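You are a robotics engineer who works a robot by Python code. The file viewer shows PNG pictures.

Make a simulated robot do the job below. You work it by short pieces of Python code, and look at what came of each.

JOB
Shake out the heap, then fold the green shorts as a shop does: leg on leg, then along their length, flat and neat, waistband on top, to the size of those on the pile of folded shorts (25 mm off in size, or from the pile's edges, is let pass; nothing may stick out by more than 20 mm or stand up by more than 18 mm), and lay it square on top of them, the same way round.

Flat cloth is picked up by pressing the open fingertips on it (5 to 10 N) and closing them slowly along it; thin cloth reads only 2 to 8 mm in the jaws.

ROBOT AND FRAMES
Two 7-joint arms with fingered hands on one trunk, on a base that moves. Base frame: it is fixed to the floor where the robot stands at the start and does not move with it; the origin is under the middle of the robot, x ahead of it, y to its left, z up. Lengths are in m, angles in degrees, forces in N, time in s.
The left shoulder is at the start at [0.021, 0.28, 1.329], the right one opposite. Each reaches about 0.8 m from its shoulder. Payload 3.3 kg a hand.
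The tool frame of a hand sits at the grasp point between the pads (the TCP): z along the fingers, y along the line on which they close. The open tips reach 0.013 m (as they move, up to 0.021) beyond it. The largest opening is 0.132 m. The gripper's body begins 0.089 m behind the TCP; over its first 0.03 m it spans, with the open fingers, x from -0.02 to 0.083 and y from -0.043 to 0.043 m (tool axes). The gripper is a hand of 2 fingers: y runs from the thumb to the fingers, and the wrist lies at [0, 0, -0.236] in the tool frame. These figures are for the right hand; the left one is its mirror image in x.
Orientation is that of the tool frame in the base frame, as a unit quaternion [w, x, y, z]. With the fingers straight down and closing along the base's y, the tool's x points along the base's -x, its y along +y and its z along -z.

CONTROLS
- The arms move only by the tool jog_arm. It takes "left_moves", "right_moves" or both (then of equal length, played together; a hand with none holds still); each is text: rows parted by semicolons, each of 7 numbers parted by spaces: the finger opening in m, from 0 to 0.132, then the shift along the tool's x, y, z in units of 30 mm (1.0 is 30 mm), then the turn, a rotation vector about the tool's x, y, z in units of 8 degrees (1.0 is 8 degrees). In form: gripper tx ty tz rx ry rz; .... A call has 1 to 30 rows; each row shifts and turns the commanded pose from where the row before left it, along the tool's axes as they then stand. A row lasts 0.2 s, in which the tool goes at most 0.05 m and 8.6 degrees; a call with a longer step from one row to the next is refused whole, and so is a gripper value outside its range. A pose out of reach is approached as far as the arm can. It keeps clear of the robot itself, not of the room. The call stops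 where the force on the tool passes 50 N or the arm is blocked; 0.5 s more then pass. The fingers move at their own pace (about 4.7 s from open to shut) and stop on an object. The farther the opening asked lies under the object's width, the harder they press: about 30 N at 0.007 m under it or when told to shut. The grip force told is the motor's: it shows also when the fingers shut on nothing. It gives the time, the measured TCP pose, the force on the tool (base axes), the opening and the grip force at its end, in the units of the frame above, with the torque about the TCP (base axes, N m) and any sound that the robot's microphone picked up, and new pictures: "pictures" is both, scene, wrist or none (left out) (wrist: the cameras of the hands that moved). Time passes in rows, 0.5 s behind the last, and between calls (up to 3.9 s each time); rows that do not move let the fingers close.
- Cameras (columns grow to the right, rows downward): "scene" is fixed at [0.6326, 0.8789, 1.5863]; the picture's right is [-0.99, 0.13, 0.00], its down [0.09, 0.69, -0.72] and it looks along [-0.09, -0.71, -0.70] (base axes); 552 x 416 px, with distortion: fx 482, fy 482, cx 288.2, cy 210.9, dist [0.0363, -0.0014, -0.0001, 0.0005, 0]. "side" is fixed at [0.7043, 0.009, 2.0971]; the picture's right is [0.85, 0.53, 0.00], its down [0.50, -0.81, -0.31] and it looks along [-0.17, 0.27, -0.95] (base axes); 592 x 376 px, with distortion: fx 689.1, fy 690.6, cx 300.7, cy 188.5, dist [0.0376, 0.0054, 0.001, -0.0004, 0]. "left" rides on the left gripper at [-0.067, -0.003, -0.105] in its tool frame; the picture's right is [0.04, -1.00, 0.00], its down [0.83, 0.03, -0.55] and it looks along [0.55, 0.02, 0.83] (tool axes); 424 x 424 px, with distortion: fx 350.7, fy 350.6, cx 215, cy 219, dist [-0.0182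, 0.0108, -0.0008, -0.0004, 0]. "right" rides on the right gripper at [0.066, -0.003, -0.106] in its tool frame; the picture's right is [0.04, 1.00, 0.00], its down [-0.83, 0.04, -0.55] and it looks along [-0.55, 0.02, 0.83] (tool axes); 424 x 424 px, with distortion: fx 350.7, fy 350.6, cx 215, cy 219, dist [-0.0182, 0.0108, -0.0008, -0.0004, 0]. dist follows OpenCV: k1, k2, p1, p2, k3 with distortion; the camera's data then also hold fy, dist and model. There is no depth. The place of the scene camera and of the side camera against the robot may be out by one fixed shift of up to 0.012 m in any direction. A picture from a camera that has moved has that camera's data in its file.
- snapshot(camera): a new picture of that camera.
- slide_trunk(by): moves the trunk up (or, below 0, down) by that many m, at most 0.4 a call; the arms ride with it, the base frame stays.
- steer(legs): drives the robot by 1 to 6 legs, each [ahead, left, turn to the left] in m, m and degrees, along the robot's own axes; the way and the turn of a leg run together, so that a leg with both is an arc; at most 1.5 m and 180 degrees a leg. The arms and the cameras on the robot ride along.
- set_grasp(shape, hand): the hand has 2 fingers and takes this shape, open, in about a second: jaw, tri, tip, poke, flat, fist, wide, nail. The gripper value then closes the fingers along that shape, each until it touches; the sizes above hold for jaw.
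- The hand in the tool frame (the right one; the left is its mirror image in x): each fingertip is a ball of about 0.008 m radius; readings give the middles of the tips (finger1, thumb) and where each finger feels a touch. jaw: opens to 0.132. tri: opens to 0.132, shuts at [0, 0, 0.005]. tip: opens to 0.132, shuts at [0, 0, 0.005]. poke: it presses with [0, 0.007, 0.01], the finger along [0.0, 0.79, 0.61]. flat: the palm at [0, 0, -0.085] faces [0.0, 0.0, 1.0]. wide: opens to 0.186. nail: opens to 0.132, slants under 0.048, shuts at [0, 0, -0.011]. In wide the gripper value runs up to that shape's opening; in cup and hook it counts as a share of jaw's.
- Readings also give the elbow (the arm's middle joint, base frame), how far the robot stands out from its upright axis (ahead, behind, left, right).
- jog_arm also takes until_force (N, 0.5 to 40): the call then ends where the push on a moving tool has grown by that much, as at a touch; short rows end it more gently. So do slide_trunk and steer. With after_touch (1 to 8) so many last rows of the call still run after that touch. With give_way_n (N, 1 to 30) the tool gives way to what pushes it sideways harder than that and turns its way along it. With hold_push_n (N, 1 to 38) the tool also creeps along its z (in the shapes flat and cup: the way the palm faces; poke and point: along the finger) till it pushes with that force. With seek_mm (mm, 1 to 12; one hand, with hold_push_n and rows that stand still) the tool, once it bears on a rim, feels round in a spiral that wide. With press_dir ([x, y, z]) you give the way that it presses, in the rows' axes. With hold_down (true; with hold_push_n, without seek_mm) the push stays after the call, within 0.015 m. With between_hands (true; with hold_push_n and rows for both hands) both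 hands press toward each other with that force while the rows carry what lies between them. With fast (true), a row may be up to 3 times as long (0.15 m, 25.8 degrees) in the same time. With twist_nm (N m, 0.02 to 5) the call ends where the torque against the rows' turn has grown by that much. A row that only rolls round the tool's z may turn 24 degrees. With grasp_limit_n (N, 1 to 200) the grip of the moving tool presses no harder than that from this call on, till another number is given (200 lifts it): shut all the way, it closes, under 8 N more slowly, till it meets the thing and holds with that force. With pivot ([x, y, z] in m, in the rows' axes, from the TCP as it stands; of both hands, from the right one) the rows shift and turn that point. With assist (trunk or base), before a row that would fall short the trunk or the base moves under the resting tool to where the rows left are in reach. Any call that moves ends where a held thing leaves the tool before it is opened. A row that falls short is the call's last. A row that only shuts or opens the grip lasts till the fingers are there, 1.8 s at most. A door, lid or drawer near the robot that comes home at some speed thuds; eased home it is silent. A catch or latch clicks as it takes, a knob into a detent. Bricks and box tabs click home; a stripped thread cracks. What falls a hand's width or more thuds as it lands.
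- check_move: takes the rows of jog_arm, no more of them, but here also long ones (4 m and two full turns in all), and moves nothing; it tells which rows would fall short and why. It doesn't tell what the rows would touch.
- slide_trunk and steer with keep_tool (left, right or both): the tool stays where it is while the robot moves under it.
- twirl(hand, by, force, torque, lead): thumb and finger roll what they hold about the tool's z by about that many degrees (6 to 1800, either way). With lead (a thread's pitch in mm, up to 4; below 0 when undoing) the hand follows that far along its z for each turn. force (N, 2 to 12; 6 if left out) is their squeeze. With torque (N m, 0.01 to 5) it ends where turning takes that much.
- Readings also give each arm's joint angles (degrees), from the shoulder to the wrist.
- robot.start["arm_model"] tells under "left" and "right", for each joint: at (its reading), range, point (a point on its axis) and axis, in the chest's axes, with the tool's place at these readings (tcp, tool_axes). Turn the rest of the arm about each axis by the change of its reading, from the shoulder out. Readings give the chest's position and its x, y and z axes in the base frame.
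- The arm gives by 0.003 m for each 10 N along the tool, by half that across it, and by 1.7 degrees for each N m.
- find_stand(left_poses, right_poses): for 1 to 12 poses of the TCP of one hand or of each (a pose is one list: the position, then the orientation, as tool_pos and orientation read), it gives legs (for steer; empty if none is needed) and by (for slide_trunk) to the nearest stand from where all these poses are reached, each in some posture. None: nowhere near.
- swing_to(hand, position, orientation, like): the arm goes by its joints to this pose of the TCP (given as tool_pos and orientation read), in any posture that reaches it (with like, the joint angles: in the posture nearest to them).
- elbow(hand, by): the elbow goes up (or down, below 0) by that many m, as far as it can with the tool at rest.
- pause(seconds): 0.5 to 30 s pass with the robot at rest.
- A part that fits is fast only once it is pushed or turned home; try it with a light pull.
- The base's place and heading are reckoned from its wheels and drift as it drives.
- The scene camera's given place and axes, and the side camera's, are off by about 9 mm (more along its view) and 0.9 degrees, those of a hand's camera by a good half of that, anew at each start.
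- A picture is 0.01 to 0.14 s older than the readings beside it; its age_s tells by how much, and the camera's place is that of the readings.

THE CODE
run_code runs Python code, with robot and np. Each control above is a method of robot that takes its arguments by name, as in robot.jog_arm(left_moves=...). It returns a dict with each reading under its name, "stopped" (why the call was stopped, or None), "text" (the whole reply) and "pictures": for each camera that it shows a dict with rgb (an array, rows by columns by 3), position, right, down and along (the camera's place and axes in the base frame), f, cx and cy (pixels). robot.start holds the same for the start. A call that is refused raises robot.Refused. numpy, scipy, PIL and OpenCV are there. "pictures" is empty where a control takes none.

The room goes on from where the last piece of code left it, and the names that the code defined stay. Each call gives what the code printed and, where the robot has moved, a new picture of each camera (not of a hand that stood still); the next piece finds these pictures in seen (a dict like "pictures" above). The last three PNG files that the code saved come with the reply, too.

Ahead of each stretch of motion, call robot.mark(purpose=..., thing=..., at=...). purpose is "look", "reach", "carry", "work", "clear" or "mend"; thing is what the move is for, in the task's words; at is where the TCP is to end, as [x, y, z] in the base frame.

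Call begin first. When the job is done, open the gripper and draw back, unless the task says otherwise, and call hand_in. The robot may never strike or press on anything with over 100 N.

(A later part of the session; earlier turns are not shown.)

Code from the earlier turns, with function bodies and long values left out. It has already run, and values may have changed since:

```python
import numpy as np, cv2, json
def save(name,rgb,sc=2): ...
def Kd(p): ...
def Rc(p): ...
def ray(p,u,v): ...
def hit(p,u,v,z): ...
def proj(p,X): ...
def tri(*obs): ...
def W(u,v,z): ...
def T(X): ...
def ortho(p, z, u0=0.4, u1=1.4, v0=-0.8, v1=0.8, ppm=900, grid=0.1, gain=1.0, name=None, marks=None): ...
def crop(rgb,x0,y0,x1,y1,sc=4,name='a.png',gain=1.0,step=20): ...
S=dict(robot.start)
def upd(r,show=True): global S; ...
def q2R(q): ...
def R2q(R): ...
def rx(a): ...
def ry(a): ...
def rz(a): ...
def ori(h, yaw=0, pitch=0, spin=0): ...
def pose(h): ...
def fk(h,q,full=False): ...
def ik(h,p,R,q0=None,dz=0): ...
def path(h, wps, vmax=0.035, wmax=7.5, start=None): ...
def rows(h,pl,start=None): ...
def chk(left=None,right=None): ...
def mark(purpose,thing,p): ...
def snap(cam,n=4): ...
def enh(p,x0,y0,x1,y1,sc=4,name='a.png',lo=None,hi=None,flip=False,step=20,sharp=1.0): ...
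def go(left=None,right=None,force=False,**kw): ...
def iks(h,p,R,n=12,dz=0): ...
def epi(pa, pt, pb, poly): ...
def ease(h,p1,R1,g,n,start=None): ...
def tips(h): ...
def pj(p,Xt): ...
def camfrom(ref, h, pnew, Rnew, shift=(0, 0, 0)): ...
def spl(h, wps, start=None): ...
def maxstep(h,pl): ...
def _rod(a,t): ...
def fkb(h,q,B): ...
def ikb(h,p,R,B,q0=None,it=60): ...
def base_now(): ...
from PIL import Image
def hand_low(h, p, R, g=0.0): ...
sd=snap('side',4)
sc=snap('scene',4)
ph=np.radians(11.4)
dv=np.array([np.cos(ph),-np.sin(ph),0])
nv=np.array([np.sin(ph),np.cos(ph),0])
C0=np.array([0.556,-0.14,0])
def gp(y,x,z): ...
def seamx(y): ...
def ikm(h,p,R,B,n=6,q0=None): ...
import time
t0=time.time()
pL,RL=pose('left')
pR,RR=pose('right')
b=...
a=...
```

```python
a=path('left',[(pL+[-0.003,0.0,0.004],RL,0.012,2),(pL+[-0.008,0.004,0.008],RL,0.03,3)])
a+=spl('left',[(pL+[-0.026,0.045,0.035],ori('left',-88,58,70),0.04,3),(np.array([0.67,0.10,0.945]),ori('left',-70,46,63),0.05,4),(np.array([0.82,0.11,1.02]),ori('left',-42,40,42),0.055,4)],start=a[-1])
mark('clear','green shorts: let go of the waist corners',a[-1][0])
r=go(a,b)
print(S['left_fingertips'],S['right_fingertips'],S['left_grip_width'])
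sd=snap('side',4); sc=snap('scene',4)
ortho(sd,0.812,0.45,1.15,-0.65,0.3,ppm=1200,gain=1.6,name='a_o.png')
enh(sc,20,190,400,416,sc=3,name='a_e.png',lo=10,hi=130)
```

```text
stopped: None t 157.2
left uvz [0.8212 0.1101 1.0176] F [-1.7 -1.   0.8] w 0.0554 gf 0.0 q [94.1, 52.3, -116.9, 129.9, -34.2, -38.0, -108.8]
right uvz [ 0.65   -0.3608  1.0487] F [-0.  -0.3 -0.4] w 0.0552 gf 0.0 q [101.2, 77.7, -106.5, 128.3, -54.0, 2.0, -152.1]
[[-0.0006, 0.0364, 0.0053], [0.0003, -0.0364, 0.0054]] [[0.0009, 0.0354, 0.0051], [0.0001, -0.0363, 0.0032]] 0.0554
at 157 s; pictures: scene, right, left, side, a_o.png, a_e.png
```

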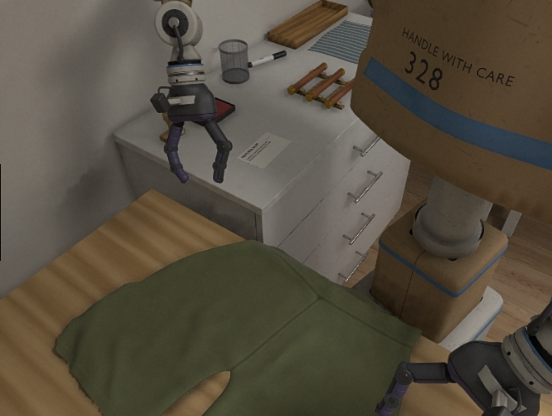

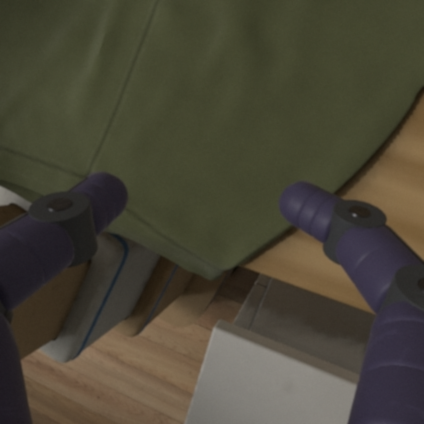

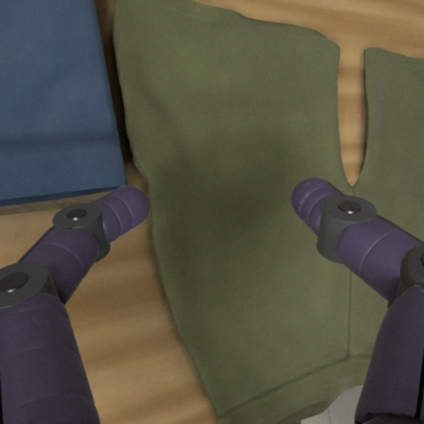

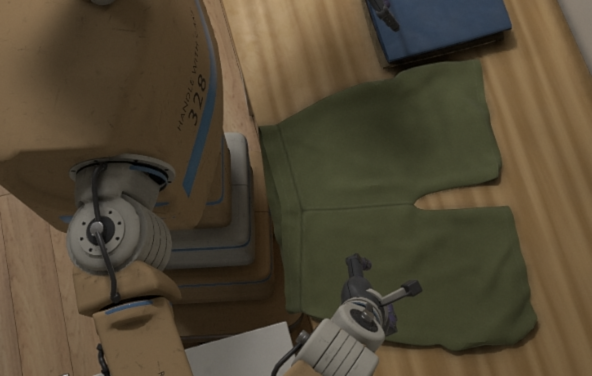

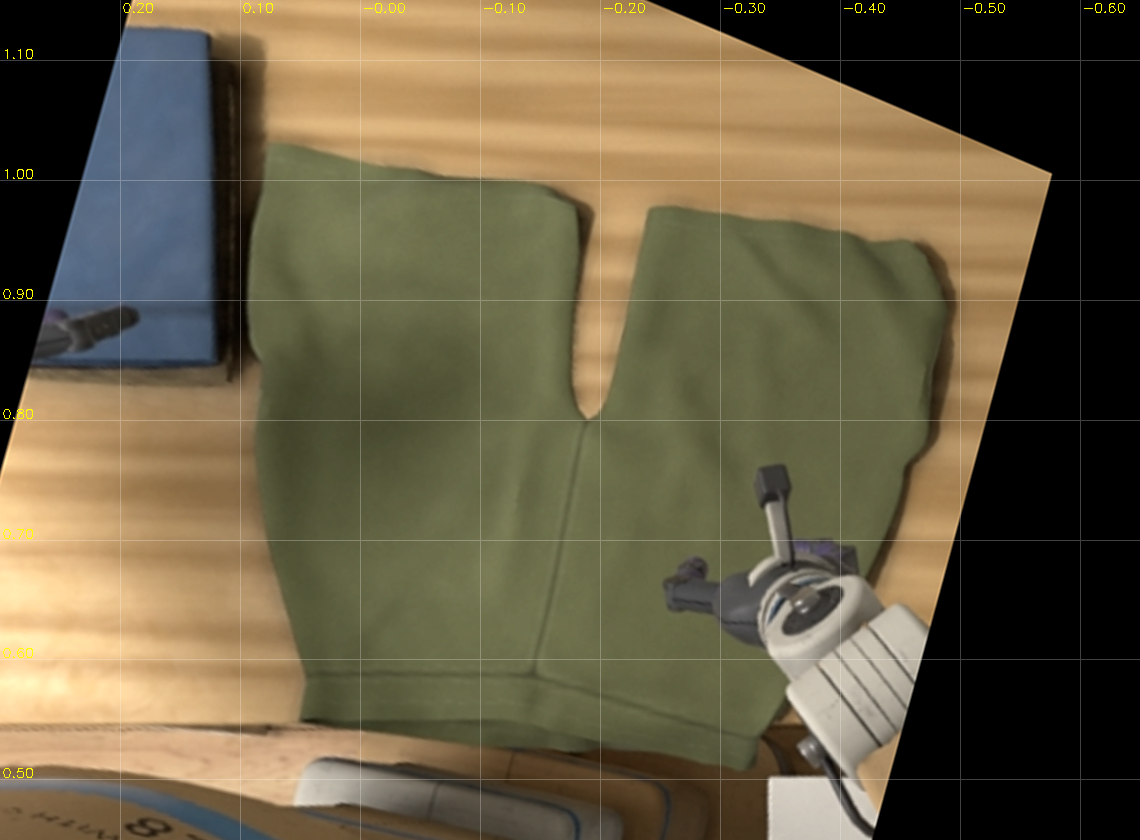

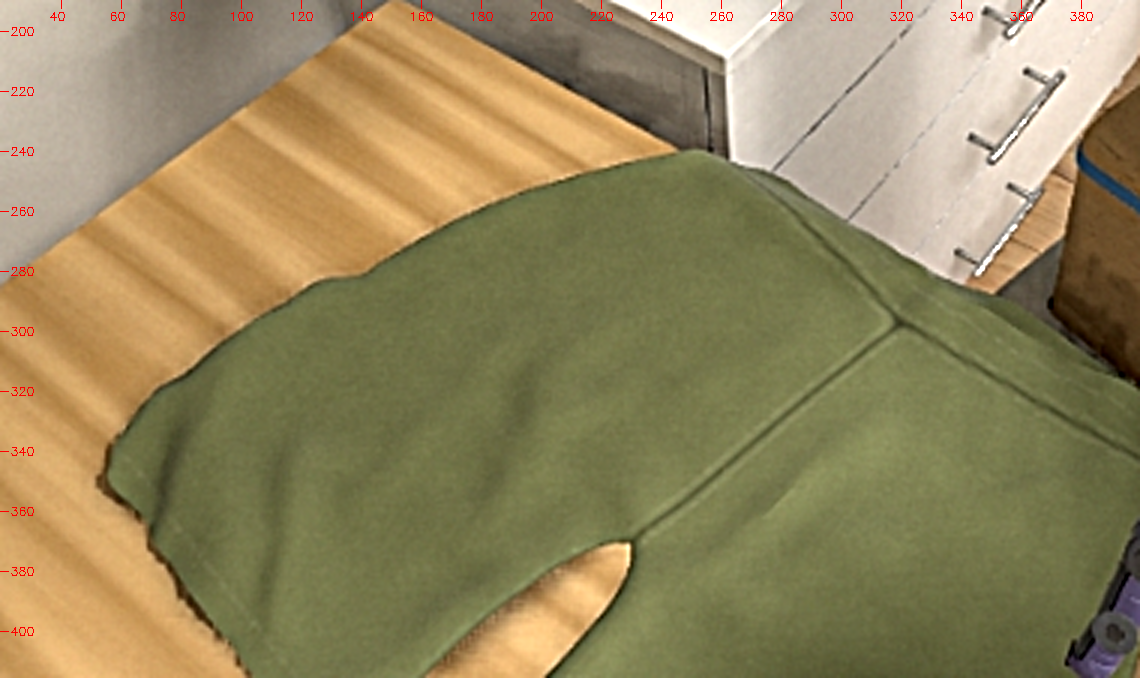

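```python
L=snap('left',4); R_=snap('right',4)
Lflat,Rflat,sdflat,scflat=L,R_,sd,sc
i1=ortho(L,0.813,0.48,1.12,-0.55,0.25,ppm=1100,gain=1.4,grid=0.05)
i2=ortho(R_,0.813,0.48,1.12,-0.55,0.25,ppm=1100,gain=1.6,grid=0.05)
Image.fromarray(np.hstack([i1,i2])).save('a_o.png')
ph=np.radians(8.8);dv=np.array([np.cos(ph),-np.sin(ph),0]);nv=np.array([np.sin(ph),np.cos(ph),0]);C0=np.array([0.5275,-0.14,0])
def sh(p): d=np.array([p[0],p[1],0])-C0;return np.array([d@dv,d@nv])
def hd2(a): return np.array([np.cos(np.radians(a)),np.sin(np.radians(a)),0])
for hd in (-50,-55,-60):
  for dz in (-0.14,-0.18):
    B=[0.39,0.015,hd,dz];bb=[]
    for yw,pit in ((-30,40),(-35,45),(-40,45),(-45,50),(-40,55)):
        p=np.array([0.86,-0.478,0.822])+0.034*hd2(90+yw)
        q,e1,e2=ikm('left',p,ori('left',yw,pit,0),B,2);bb.append('%.0f(%d)'%(e1+4*e2,q[3]))
    print(hd,dz,bb)
print(base_now())
```

```text
-50 -0.14 ['37(12)', '23(12)', '16(12)', '4(12)', '8(12)']
-50 -0.18 ['25(12)', '9(14)', '1(12)', '0(24)', '0(27)']
-55 -0.14 ['13(12)', '0(12)', '0(13)', '0(35)', '0(35)']
-55 -0.18 ['0(12)', '0(19)', '0(29)', '0(44)', '0(45)']
-60 -0.14 ['0(12)', '0(33)', '0(40)', '0(51)', '0(50)']
-60 -0.18 ['0(20)', '0(40)', '0(46)', '0(57)', '0(57)']
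[np.float64(0.37373863050402234), np.float64(0.003884078909836054), -12.5, 9.999999999998899e-05]
at 157 s; pictures: a_o.png
```

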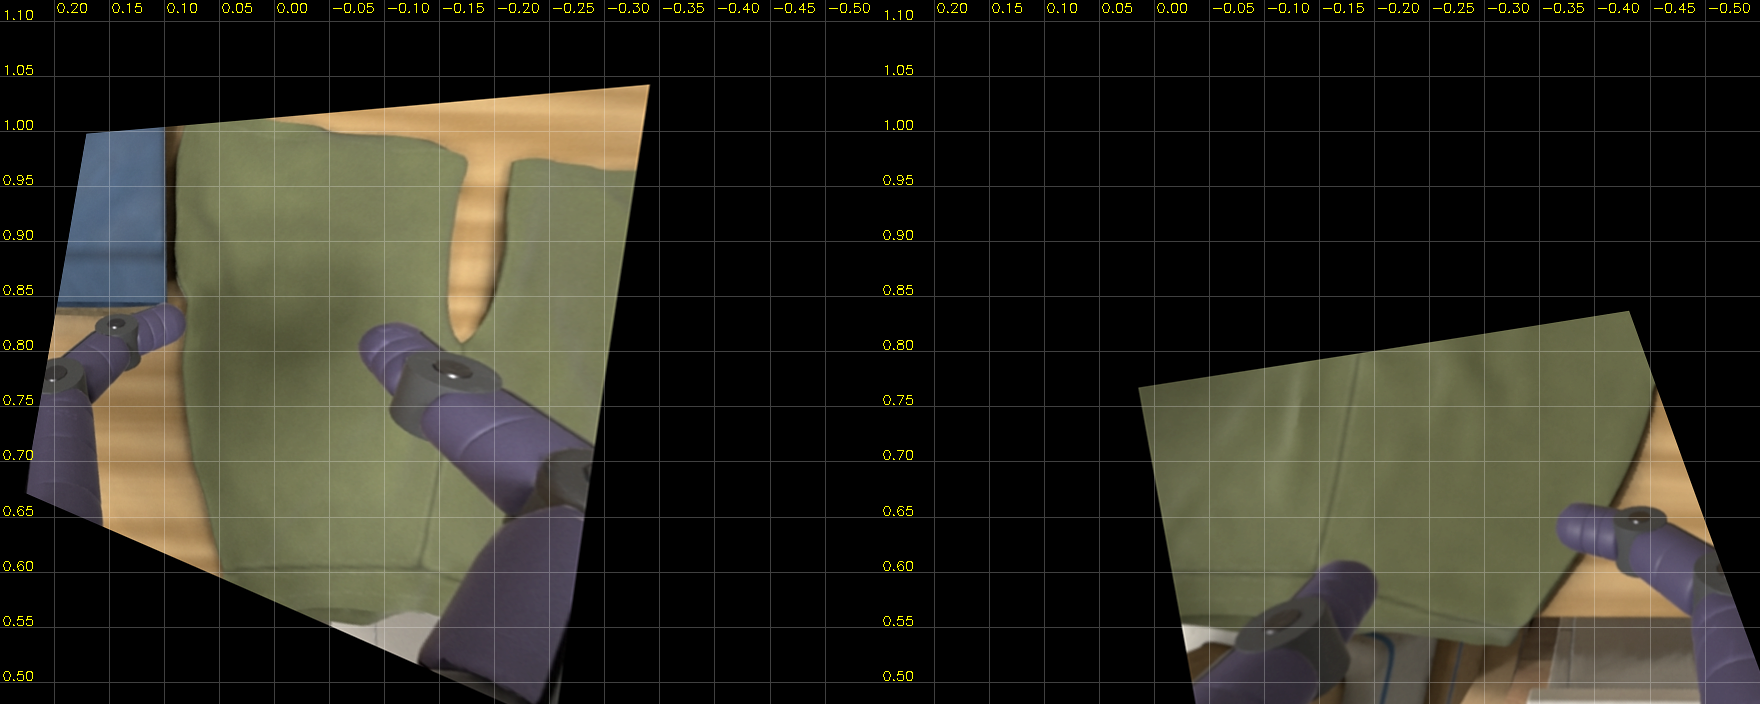

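```python
def back(p,Xt): return pj(p,np.array([Xt]))[0]
obs={'band':[(L,(0.603,-0.133,0.813)),(R_,(0.597,-0.147,0.813)),(sd,(0.585,-0.146,0.812))],
     'crotch':[(L,(0.808,-0.170,0.813)),(sd,(0.80,-0.19,0.812))]}
for k,o in obs.items():
    px=[(p,)+tuple(back(p,X)) for p,X in o];print(k,[np.round(x[1:],1) for x in px])
    for i in range(len(px)):
        for j in range(i+1,len(px)):
            r_=tri(px[i],px[j]);X=r_[0] if isinstance(r_,tuple) else r_
            print('  ',i,j,T(X).round(4),r_[1] if isinstance(r_,tuple) else '')
print(T(np.array(L['position'])),T(np.array(R_['position'])),T(np.array(sd['position'])))
enh(L,300,300,424,424,sc=5,name='a_e.png',lo=20,hi=120,step=10)
enh(R_,40,120,160,230,sc=5,name='a_e2.png',lo=20,hi=110,step=10)
```

```text
band [array([348.7, 356.3]), array([ 87.6, 178.4]), array([300.9, 211.4])]
   0 1 [ 0.5958 -0.1413  0.8041] [0.0007, 0.0007]
   0 2 [ 0.5893 -0.1445  0.7987] [0.0039, 0.0039]
   1 2 [ 0.59   -0.1385  0.7957] [0.0045, 0.0045]
crotch [array([352.1, 186.4]), array([413.3, 204.3])]
   0 1 [ 0.8054 -0.1865  0.7966] [0.0016, 0.0016]
[0.82887344 0.16139092 1.1305    ] [ 0.67257526 -0.38941475  1.1684    ] [ 0.48424209 -0.51149691  2.0971    ]
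at 157 s; pictures: a_e.png, a_e2.png
```

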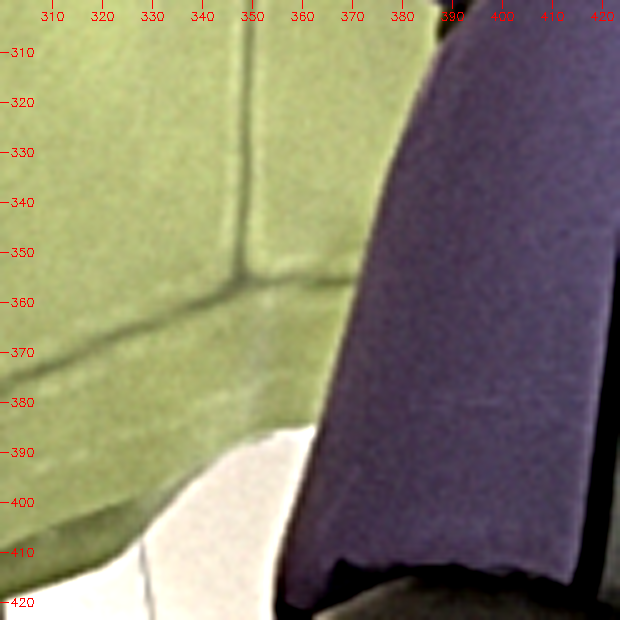

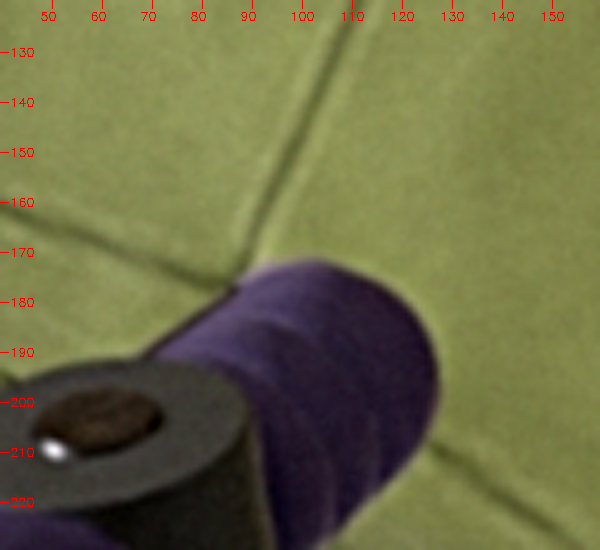

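```python
ZT=0.80
C0=np.array([0.533,-0.14,0])
def eqv(p,R,B,Bn=None):
    Bn=base_now() if Bn is None else Bn
    Q=rz(Bn[2]-B[2]);d=np.array(p,float)-[B[0],B[1],B[3]]
    return Q@d+[Bn[0],Bn[1],Bn[3]],Q@R
B1=[0.39,0.015,-56,-0.17];B2=[0.39,0.03,-20,-0.17]
yL,yR=-35,-20
gL=np.array([0.865,-0.478,ZT+0.016])+0.03*hd2(90+yL); gR=np.array([0.595,-0.375,ZT+0.016])+0.03*hd2(90+yR)
RgL=ori('left',yL,45,0);RgR=ori('right',yR,15,0)
print(gL,sh(gL),gR,sh(gR))
def foldpose(h,al):
    g=gL if h=='left' else gR;y,x=sh(g);r=-x-0.03;t=al/180
    k=0.95 if h=='left' else 0.85
    xx=(x*(1+np.cos(np.radians(al)))+(r-0.015)*(1-np.cos(np.radians(al))))/2
    p=gp(y,xx,g[2]+0.012*t+k*r*np.sin(np.radians(al)))
    if h=='left': R=ori('left',yL+(5-yL)*max(0,(t-0.4)/0.6),45,0)
    else: R=ori('right',yR+(2-yR)*t,15+7*np.sin(np.radians(al)),0)
    return p,R
for B,als in ((B1,(0,30,60,90,100)),(B2,(90,100,120,150,180))):
    seq={h:[eqv(*foldpose(h,al),B)+(0.0,) for al in als] for h in ('left','right')}
    for h in seq:
        q=None;o=[]
        for al in als:
            q,e1,e2=ikm(h,*foldpose(h,al),B,3,q);o.append((al,e1,e2,list(q.astype(int))))
        print(h,B);[print('   ',x[0],x[1],x[2],np.array(x[3])) for x in o]
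    print(robot.check_move(left_moves=rows('left',seq['left']),right_moves=rows('right',seq['right']))['text'][:600])
```

```text
[ 0.88220729 -0.45342544  0.816     ] [ 0.39304621 -0.25631214] [ 0.6052606  -0.34680922  0.816     ] [ 0.10304886 -0.19331989]
left [0.39, 0.015, -56, -0.17]
    0 0.1 0.0 [  73  -13  -79   14  -33  -43 -159]
    30 0.1 0.0 [  87    1  -81   47  -69  -48 -126]
    60 0.0 0.0 [ 112   15 -107   85  -81  -23  -90]
    90 0.1 0.0 [ 131   25 -121  115  -81  -13  -68]
    100 0.0 0.0 [ 136   27 -126  123  -81  -12  -60]
right [0.39, 0.015, -56, -0.17]
    0 0.0 0.0 [  85    2  -93   81  -75  -15 -139]
    30 0.0 0.0 [  92    3  -87   92  -81  -12 -132]
    60 0.0 0.0 [ 102   -3  -87  100  -80   -6 -120]
    90 0.0 0.0 [ 108  -15  -84  100  -81   -4 -111]
    100 0.0 0.0 [ 108  -20  -83   98  -81   -4 -109]
right hand would fall short: row 5 (row 5: the arm would meet the robot's body; short by 0.03 m and 1.0 degrees; the last pose is in reach with the trunk moved by -0.2 m; with assist the robot looks for a place from which the rows are in reach)
left fingertips at the last pose, as now bent (base frame): [[0.409, 0.831, 1.203], [0.475, 0.802, 1.202]]
right fingertips at the last pose, as now bent (base frame): [[0.445, 0.523, 1.124], [0.374, 0.531, 1.125]]
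left [0.39, 0.03, -20, -0.17]
    90 0.0 0.0 [ 100  -20  -74   38  -72  -37 -141]
    100 0.1 0.0 [  98  -13  -72   52  -81  -42 -129]
    120 0.1 0.0 [ 107   -2  -95   76  -81  -27 -101]
    150 0.0 0.0 [ 103    5 -107   89  -81  -32  -81]
    180 0.0 0.0 [  90    1 -115   77  -77  -39  -73]
right [0.39, 0.03, -20, -0.17]
    90 0.1 0.0 [121  10 -94 140 -79   2 -60]
    100 0.0 0.0 [121   4 -93 136 -78   2 -59]
    120 0.1 0.0 [119  -7 -94 127 -77   1 -60]
    150 0.0 0.0 [113 -19 -99 112 -74  -3 -67]
    180 3.2 1.0 [ 92 -20 -99 100 -81 -15 -82]
left hand would fall short: row 1 (row 1: the arm would meet the robot's body; short by 0.03 m and 3.0 degrees; another posture of the arm reaches the last pose; with assist the robot looks for a place from which the rows are in reach)
right hand would fall short: row 1, 2, 3, 4, 5 (row 1: joint 4 at its end (1 is at the shoulder); short by 0.128 m and 14.0 degrees; no clear posture reaches the last pose from here; it does with the base 0.0 m ahead and 0.1 to the left; it does with the tool turned by [8.0, 12.0, 4.0] degrees about the base axes; with assist the robot looks for a place from whi
at 157 s; pictures: scene, side
```

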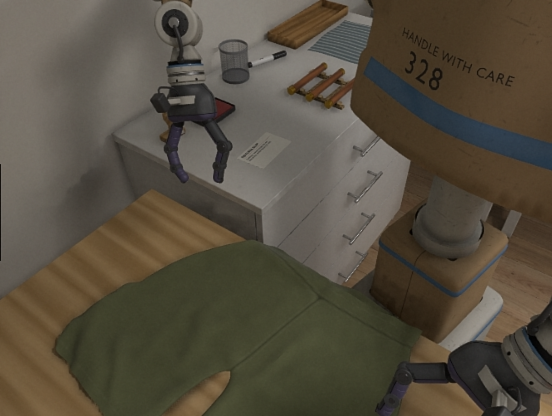

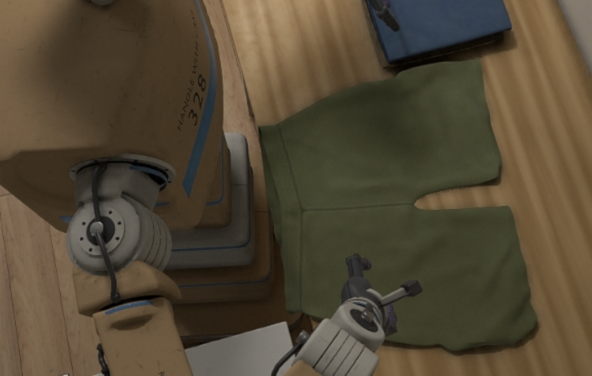

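```python
import re
def okB(h,poses,B,via=True):
    seq=[eqv(p,R,B)+(0.0,) for p,R in poses]
    t=robot.check_move(**{h+'_moves':rows(h,seq)})['text'].split('\n')[0]
    if t.startswith('every'): return 'ok'
    m=re.search(r'row ([\d, ]+) \(row \d+: ([^;]+); short by ([\d.]+)',t)
    return '%s|%s|%s'%(m.group(1),m.group(2)[:28],m.group(3)) if m else t[:80]
def lean(R,az,a): return rz(az)@ry(-a)@rz(-az)@R   # tilt fingers by a toward heading az
for B in ([0.39,0.015,-56,-0.17],[0.39,0.015,-60,-0.13],[0.385,0.015,-64,-0.10]):
    print(B,'L',okB('left',[foldpose('left',a) for a in (60,0,30,60,90)],B))
    for sl in (0,12,24):
        print('   R',sl,okB('right',[(foldpose('right',a)[0],lean(foldpose('right',a)[1],80,sl*a/90)) for a in (0,30,60,75,90,100)],B))
for B in ([0.39,0.03,-20,-0.13],[0.39,0.03,-10,-0.13],[0.37,0.05,-20,-0.13],[0.37,0.05,-15,-0.10],[0.36,0.05,-20,-0.06],[0.39,0.10,-25,-0.10],[0.36,0.08,-25,-0.10]):
    print(B,'L',okB('left',[foldpose('left',a) for a in (180,150,120,100,90)],B))
    for sl in (0,15,30):
        print('   R',sl,okB('right',[(foldpose('right',a)[0],lean(ori('right',-8,8,0),80,sl)) for a in (30,90,120,150,180)],B))
```

```text
[0.39, 0.015, -56, -0.17] L 2|the arm would meet the robot|0.018
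   R 0 6|the arm would meet the robot|0.03
   R 12 ok
   R 24 ok
[0.39, 0.015, -60, -0.13] L ok
   R 0 5, 6|the arm would meet the robot|0.017
   R 12 ok
   R 24 ok
[0.385, 0.015, -64, -0.1] L ok
   R 0 5, 6|the arm would meet the robot|0.045
   R 12 ok
   R 24 ok
[0.39, 0.03, -20, -0.13] L 5|the arm would meet the robot|0.031
   R 0 4, 5|the arm would meet the robot|0.019
   R 15 ok
   R 30 ok
[0.39, 0.03, -10, -0.13] L 4, 5|the arm would meet the robot|0.06
   R 0 2, 4|joint 3, 4 at its end (1 is |0.145
   R 15 2|joint 3, 4 at its end (1 is |0.104
   R 30 2, 3|joint 4 at its end (1 is at |0.058
[0.37, 0.05, -20, -0.13] L 5|the arm would meet the robot|0.031
   R 0 5|the arm would meet the robot|0.058
   R 15 ok
   R 30 ok
[0.37, 0.05, -15, -0.1] L 4, 5|the arm would meet the robot|0.03
   R 0 ok
   R 15 ok
   R 30 ok
[0.36, 0.05, -20, -0.06] L 5|the arm would meet the robot|0.021
   R 0 5|the arm would meet the robot|0.071
   R 15 ok
   R 30 ok
[0.39, 0.1, -25, -0.1] L 4, 5|the arm would meet the robot|0.008
   R 0 ok
   R 15 ok
   R 30 ok
[0.36, 0.08, -25, -0.1] L 5|the arm would meet the robot|0.02
   R 0 5|the arm would meet the robot|0.046
   R 15 ok
   R 30 ok
at 157 s; pictures: scene, side
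```

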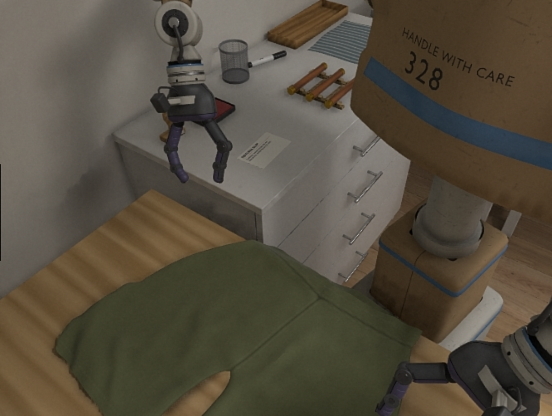

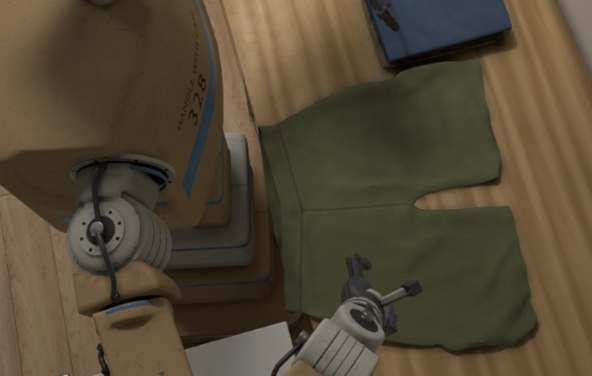

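```python
B1=[0.39,0.018,-62,-0.12];B2=[0.37,0.04,-27,-0.12]
for B in (B1,[0.38,0.025,-61,-0.12]):
    print(okB('left',[foldpose('left',a) for a in (60,0,30,60,90,105)],B),okB('right',[(foldpose('right',a)[0],lean(foldpose('right',a)[1],80,15*a/90)) for a in (0,30,60,75,90,105)],B))
print(okB('left',[foldpose('left',a) for a in (180,150,120,100,90)],B2),okB('right',[(foldpose('right',a)[0],lean(ori('right',-8,8,0),80,15)) for a in (30,90,120,150,180)],B2))
hL=gL-0.10*RgL[:,2]+[0,0,0.01]; hR=gR-0.09*RgR[:,2]
eL=eqv(hL,RgL,B1);eR=eqv(hR,RgR,B1);print(eL[0],eR[0])
a=ease('left',*eL,0.045,10);b=ease('right',*eR,0.045,10)
print(maxstep.__doc__, chk(a,b)['text'][:200])
for px in ((272,230),(297,320),(305,305)):
    for z in (0.1,0.25):
        X=T(hit(sd,px[0],px[1],z));d=X[:2]-[0.374,0.004];print(px,z,(rz(12.5)[:2,:2]@d).round(3),np.linalg.norm(d).round(3))
```

```text
ok ok
ok ok
ok ok
[0.98341804 0.05429057 1.01681068] [ 0.7706685  -0.08082548  1.02303332]
every row is in reach
left fingertips at the last pose, as now bent (base frame): [[0.597, 0.779, 1.014], [0.66, 0.745, 1.014]]
right fingertips at the last pose, as now bent (base frame): [[0.616, 0.504, 1.018], [0.547, 0.52, 1.019]]
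None every row is in reach
left fingertips at the last pose, as now bent (base frame): [[0.597, 0.779, 1.014], [0.66, 0.745, 1.014]]
right fingertips at the last pose, as now bent (base frame): [[0.616, 0.
(272, 230) 0.1 [0.16  0.056] 0.169
(272, 230) 0.25 [0.164 0.015] 0.165
(297, 320) 0.1 [ 0.222 -0.214] 0.308
(297, 320) 0.25 [ 0.222 -0.234] 0.322
(305, 305) 0.1 [ 0.247 -0.172] 0.301
(305, 305) 0.25 [ 0.245 -0.195] 0.313
at 157 s; pictures: scene, side
```

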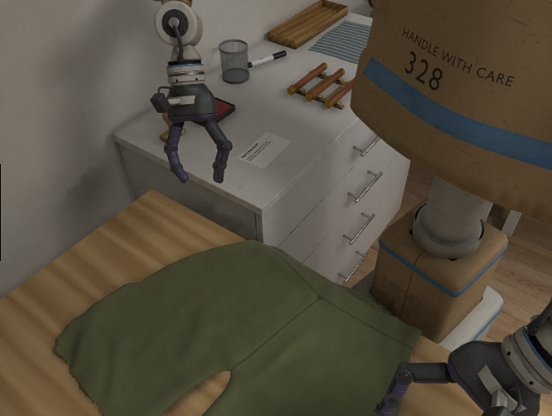

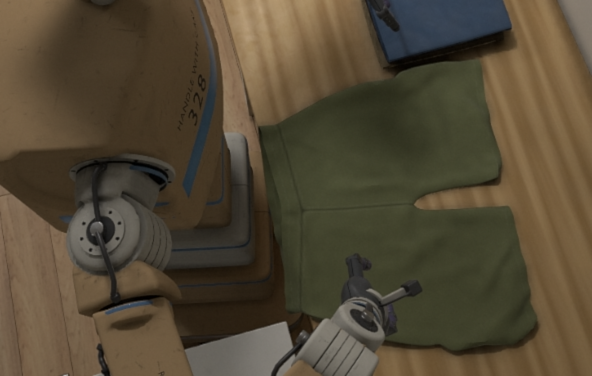

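```python
mark('reach','green shorts: right side seam, for the leg-on-leg fold',hL)
r=go(a,b)
def legto(B):
    b0=base_now();dth=B[2]-b0[2];d=rz(-(b0[2]+dth/2))@np.array([B[0]-b0[0],B[1]-b0[1],0])
    k=1 if abs(dth)<1e-6 else np.radians(dth/2)/np.sin(np.radians(dth/2))
    return [round(float(d[0]*k),4),round(float(d[1]*k),4),round(float(dth),2)]
lg=legto(B1);print(lg)
r=robot.steer(legs=[lg]);upd(r);print(base_now())
if r['stopped'] is None:
    r=robot.slide_trunk(by=-0.12);upd(r);print(base_now())
L=snap('left',4); R_=snap('right',4)
i1=ortho(L,0.803,0.48,1.12,-0.6,0.0,ppm=1300,gain=1.4,grid=0.05,marks=[gL,gR])
i2=ortho(R_,0.803,0.48,1.12,-0.6,0.0,ppm=1300,gain=1.6,grid=0.05,marks=[gL,gR])
Image.fromarray(np.hstack([i1,i2])).save('a_o.png')
```

```text
stopped: None t 160.4
left uvz [0.9838 0.0536 1.0175] F [-1.2 -0.3  1.2] w 0.0451 gf 0.1 q [93.1, -2.2, -117.9, 65.9, -71.0, -31.2, -82.1]
right uvz [ 0.7705 -0.0812  1.0232] F [ 0.4  0.1 -0.2] w 0.0442 gf 0.1 q [101.3, -2.2, -107.3, 89.7, -62.8, -0.7, -128.7]
[0.0045, 0.0217, -49.5]
stopped: None t 162.9
left uvz [ 0.8261 -0.4097  1.0178] F [-1.2  0.8  1.2] w 0.0451 gf 0.0 q [93.1, -2.2, -117.9, 65.9, -71.1, -31.2, -82.0]
right uvz [ 0.5847 -0.3362  1.0229] F [-0.4 -0.1 -0.2] w 0.0442 gf 0.1 q [101.3, -2.2, -107.3, 89.8, -62.8, -0.8, -128.6]
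[np.float64(0.3934842613133892), np.float64(0.016253802590670052), -61.199999999999996, -0.00020000000000020002]
stopped: None t 165.0
left uvz [ 0.8268 -0.4091  0.8991] F [-1.1  0.8  1.3] w 0.0451 gf 0.0 q [92.4, -0.5, -112.8, 66.7, -73.9, -35.2, -83.7]
right uvz [ 0.5851 -0.3356  0.9041] F [-0.4  0.1 -0.1] w 0.0442 gf 0.0 q [101.3, -1.8, -105.1, 90.5, -65.0, -2.1, -128.6]
[np.float64(0.3934842613133892), np.float64(0.016253802590670052), -61.199999999999996, -0.12070000000000003]
at 165 s; pictures: scene, right, left, side, a_o.png
```

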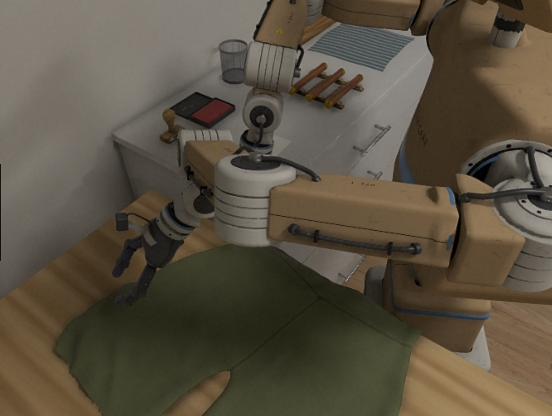

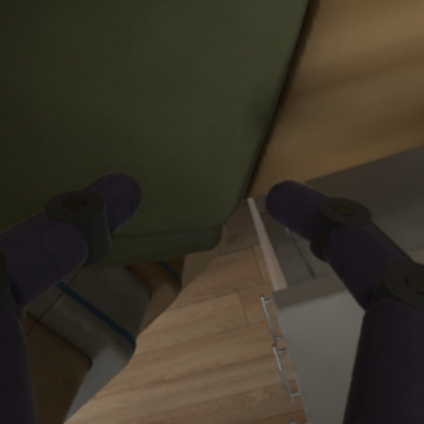

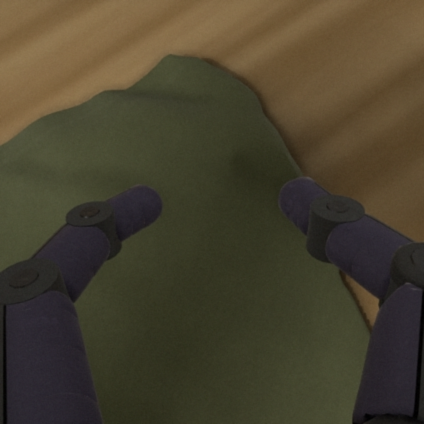

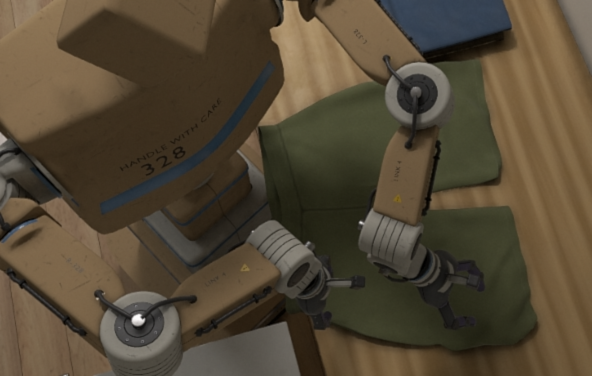

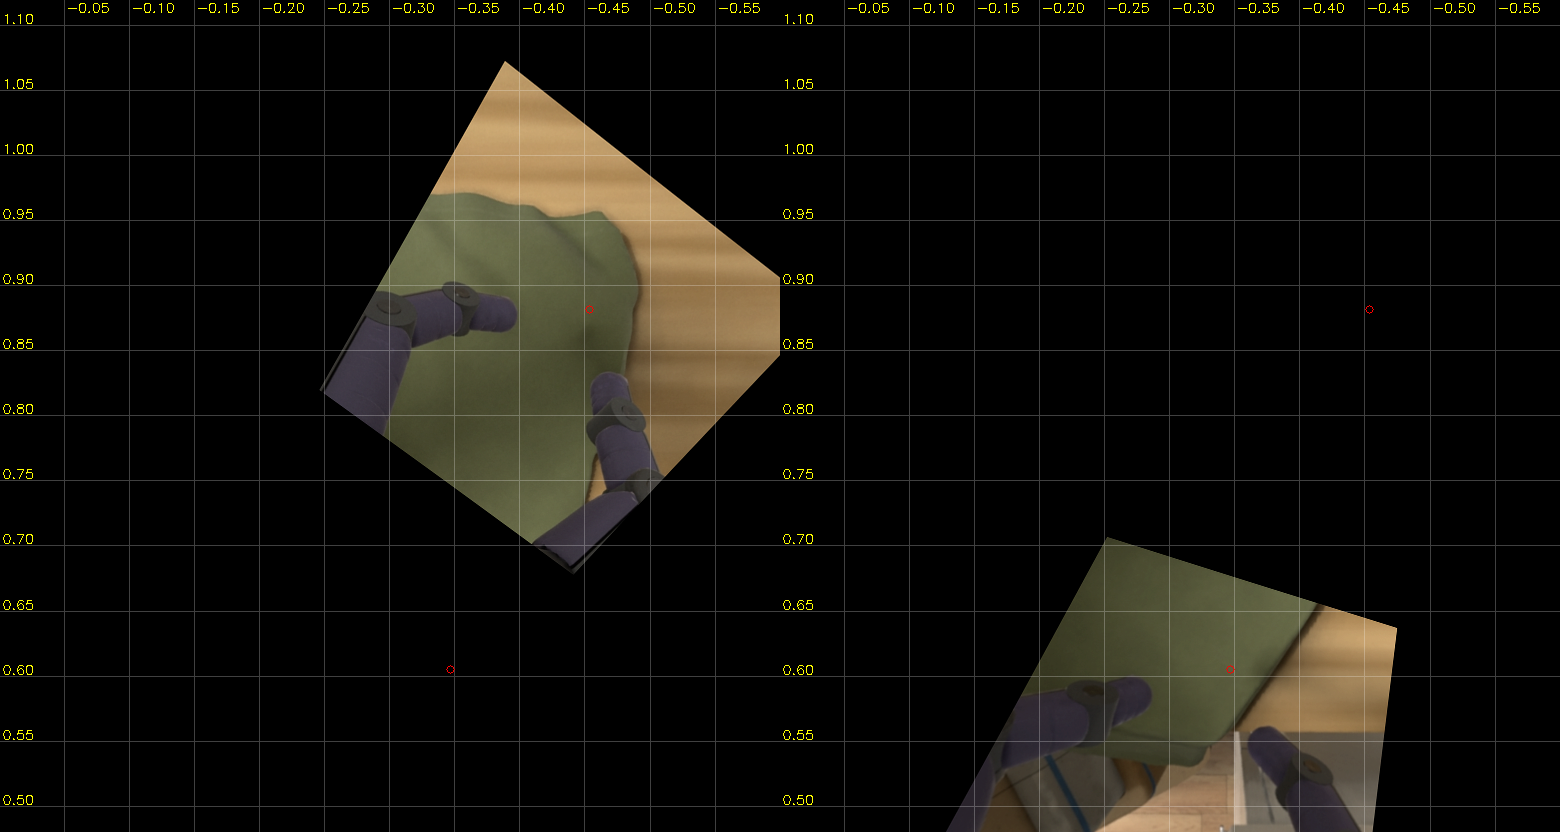

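```python
gL=np.array([0.85,-0.483,0.8145])+0.035*hd2(55)-0.0035*hd2(-35); gR=np.array([0.582,-0.367,0.816])+0.035*hd2(70)-0.001*hd2(-20)
print(gL,gR)
mark('reach','green shorts: right side seam at hem and waist',gL)
a=spl('left',[(gL+[-0.012,0.012,0.04],RgL,0.045,3),(gL+[0,0,0.008],RgL,0.045,4)])
b=spl('right',[(gR+[-0.002,0,0.04],RgR,0.045,3),(gR+[0,0,0.008],RgR,0.045,4)])
r=go(a,b,until_force=6) if False else go(a,b)
def press_rows(h,gs): return '; '.join('%.4f 0 0 0 0 0 0'%g for g in gs)
def down_tool(h): return [round(float(x),4) for x in pose(h)[1].T@np.array([0,0,-1.0])]
print(down_tool('left'),down_tool('right'))
L=snap('left',3); R_=snap('right',3)
im=np.hstack([L['rgb'],R_['rgb']]);Image.fromarray(np.clip(im*2.0,0,255).astype(np.uint8)).resize((1696,848),Image.LANCZOS).save('a_w.png')
```

```text
[ 0.86720814 -0.45232216  0.8145    ] [ 0.59303101 -0.33376874  0.816     ]
stopped: None t 167.6
left uvz [ 0.8671 -0.452   0.8211] F [-1.2  0.8  1.4] w 0.0453 gf 0.1 q [78.5, -10.2, -121.9, 28.1, -50.4, -24.5, -107.9]
right uvz [ 0.5933 -0.3341  0.8226] F [-0.2 -0.2  0.3] w 0.0442 gf 0.1 q [91.2, -5.5, -112.4, 81.7, -57.3, -8.0, -134.2]
[0.7064, -0.002, 0.7078] [-0.2593, 0.0, 0.9658]
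at 168 s; pictures: scene, right, left, side, a_w.png
```

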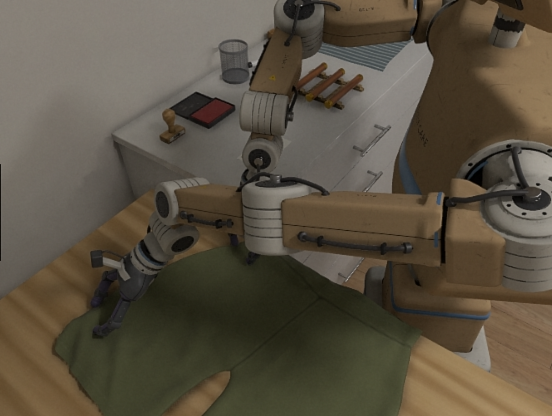

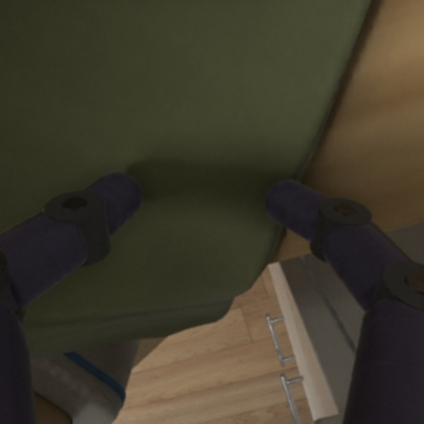

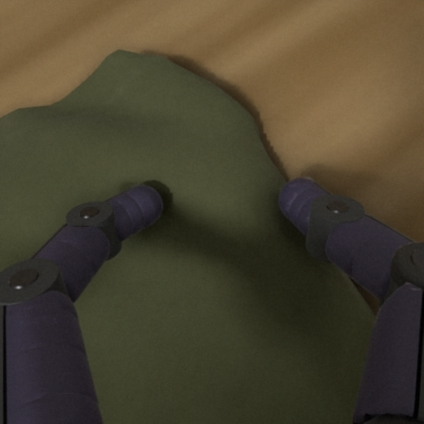

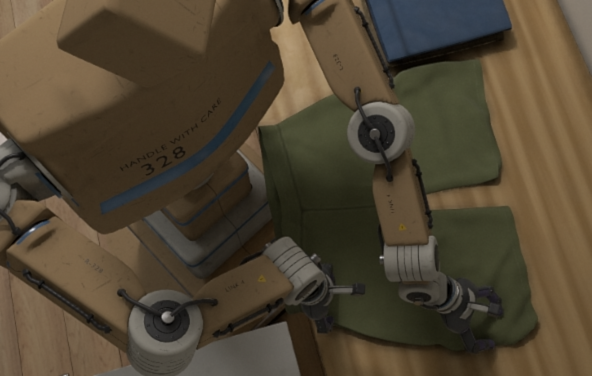

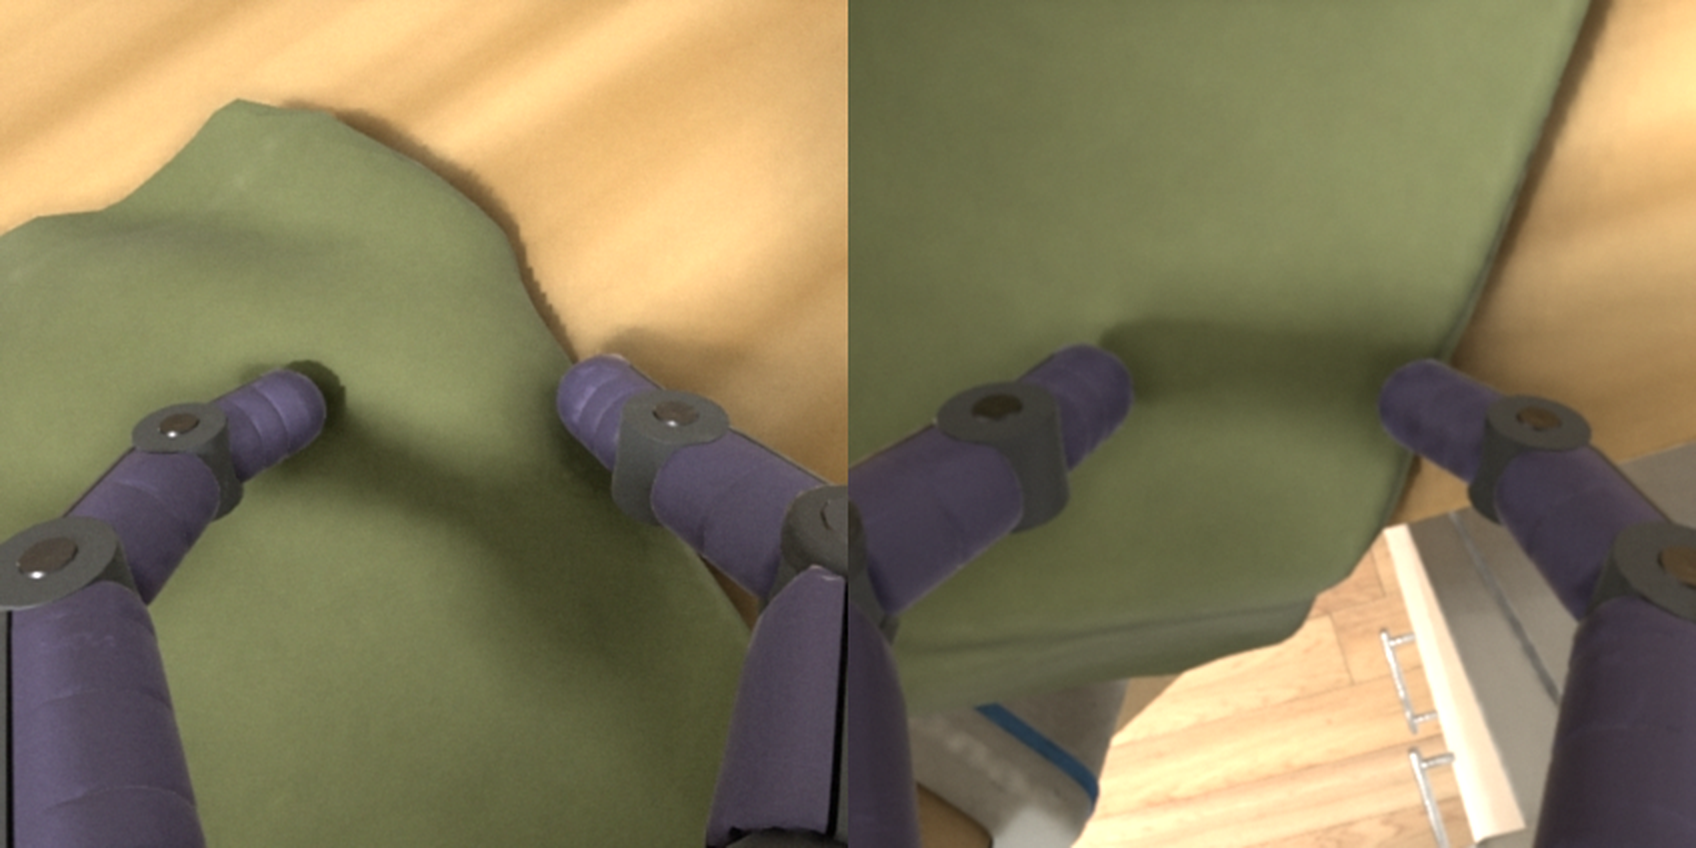

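```python
def pinch(h,g0,F=7,pre=None,nstill=6,step=0.004,**kw):
    R=pose(h)[1];rw=[]
    d=np.zeros(3) if pre is None else R.T@np.array(pre,float)/0.03
    rw.append('%.4f %.4f %.4f %.4f 0 0 0'%(g0,*d))
    rw+=['%.4f 0 0 0 0 0 0'%g0]*nstill
    n=int(np.ceil(g0/step-1e-9))
    rw+=['%.4f 0 0 0 0 0 0'%(g0*(1-i/n)) for i in range(1,n+1)]+['0 0 0 0 0 0 0']*2
    assert len(rw)<=30,len(rw)
    r=robot.jog_arm(**{h+'_moves':'; '.join(rw)},hold_push_n=F,press_dir=down_tool(h),**kw);upd(r);return r
mark('reach','green shorts: pinch the right side seam near the hem',gL)
r=pinch('left',0.045,pre=0.003*hd2(55)+[0,0,-0.003])
print(r['text'])
```

```text
stopped: None t 174.5
left uvz [ 0.8682 -0.4507  0.8124] F [-2.9  0.8  7. ] w 0.0114 gf 29.2 q [76.8, -10.8, -122.5, 25.6, -48.6, -24.1, -108.9]
right uvz [ 0.5928 -0.3341  0.8227] F [-0.  -0.1  0.2] w 0.045 gf 0.0 q [91.1, -5.5, -112.5, 81.5, -57.3, -7.9, -134.4]
clock: 174.5
left_tool_pos: [0.92, 0.3324, 0.8124]
left_orientation: [0.382, -0.1, 0.918, 0.041]
left_wrist_force: [-2.5, -1.6, 7.0]
left_mean force: [-1.99, -0.68, 5.95]
left_wrist_torque: [-0.09, -0.05, -0.01]
left_grip_width: 0.0114
left_gripper_force: 29.2
left_shape: jaw
left_fingertips: [[0.0002, 0.0058, 0.0006], [-0.0002, -0.0093, 0.002]]
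left_touch: [-, [0.005, -0.011, 0.0115]]
left_joint angles: [76.8, -10.8, -122.5, 25.6, -48.6, -24.1, -108.9]
left_elbow: [0.586, 0.424, 1.122]
right_tool_pos: [0.6476, 0.2091, 0.8227]
right_orientation: [-0.031, 0.963, 0.235, 0.127]
right_wrist_force: [0.1, -0.1, 0.2]
right_mean force: [0.04, -0.16, 0.19]
right_wrist_torque: [0.02, -0.01, -0.02]
right_grip_width: 0.045
right_gripper_force: 0.0
right_shape: jaw
right_fingertips: [[0.0001, 0.031, 0.0054], [0.0003, -0.0318, 0.0053]]
right_joint angles: [91.1, -5.5, -112.5, 81.5, -57.3, -7.9, -134.4]
right_elbow: [0.499, 0.004, 1.196]
left joints allow a turn about the tool's z of: [80.0, -330.0]
trunk travel left (down, up): [-0.489, 0.271]
robot x, y, heading: [0.2549, 0.3002, -13.9]
stands out: [0.66, 0.31, 0.34, 0.34]
chest position: [0.2609, 0.297, 1.2071]
chest axes: [[0.9695, -0.2435, -0.0262], [0.2436, 0.9699, 0.0001], [0.0253, -0.0065, 0.9997]]
at 175 s; pictures: scene, left, side
```

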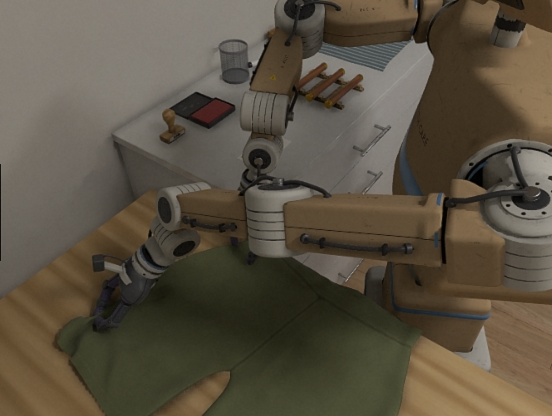

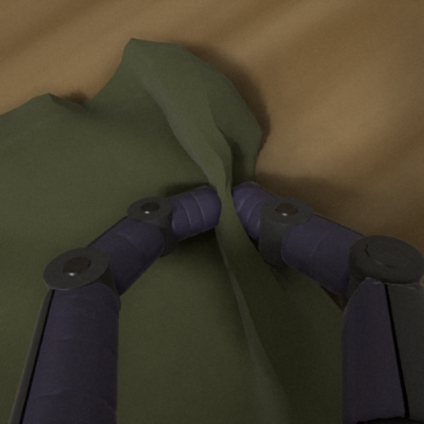

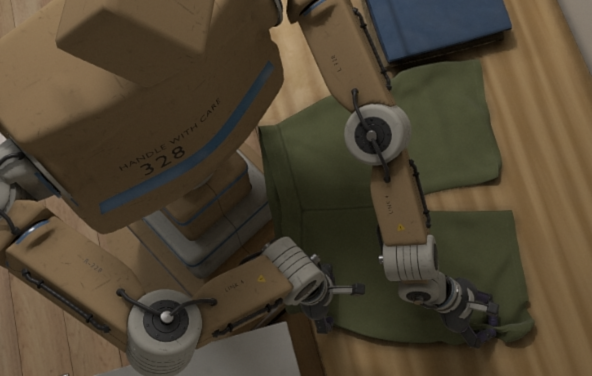

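```python
mark('reach','green shorts: pinch the right side seam near the waist',gR)
r=pinch('right',0.045,pre=[0,0,-0.003],nstill=5)
print(S['right_fingertips'])
L=snap('left',3); R_=snap('right',3); sd=snap('side',4)
im=np.hstack([L['rgb'],R_['rgb']]);Image.fromarray(np.clip(im*2.0,0,255).astype(np.uint8)).resize((1696,848),Image.LANCZOS).save('a_w.png')
ortho(sd,0.803,0.45,1.15,-0.65,0.3,ppm=1200,gain=1.6,name='a_o.png')
```

```text
stopped: None t 181.6
left uvz [ 0.8684 -0.4504  0.8125] F [-2.1  0.   5.7] w 0.0112 gf 29.6 q [76.7, -10.8, -122.5, 25.3, -48.5, -24.0, -109.1]
right uvz [ 0.5929 -0.3335  0.8139] F [-1.6  0.7  9.5] w 0.0103 gf 30.4 q [90.0, -5.7, -113.2, 80.6, -56.2, -8.4, -135.1]
[[0.0005, 0.0064, 0.002], [0.0006, -0.0098, 0.0033]]
at 182 s; pictures: scene, right, side, a_w.png, a_o.png
```

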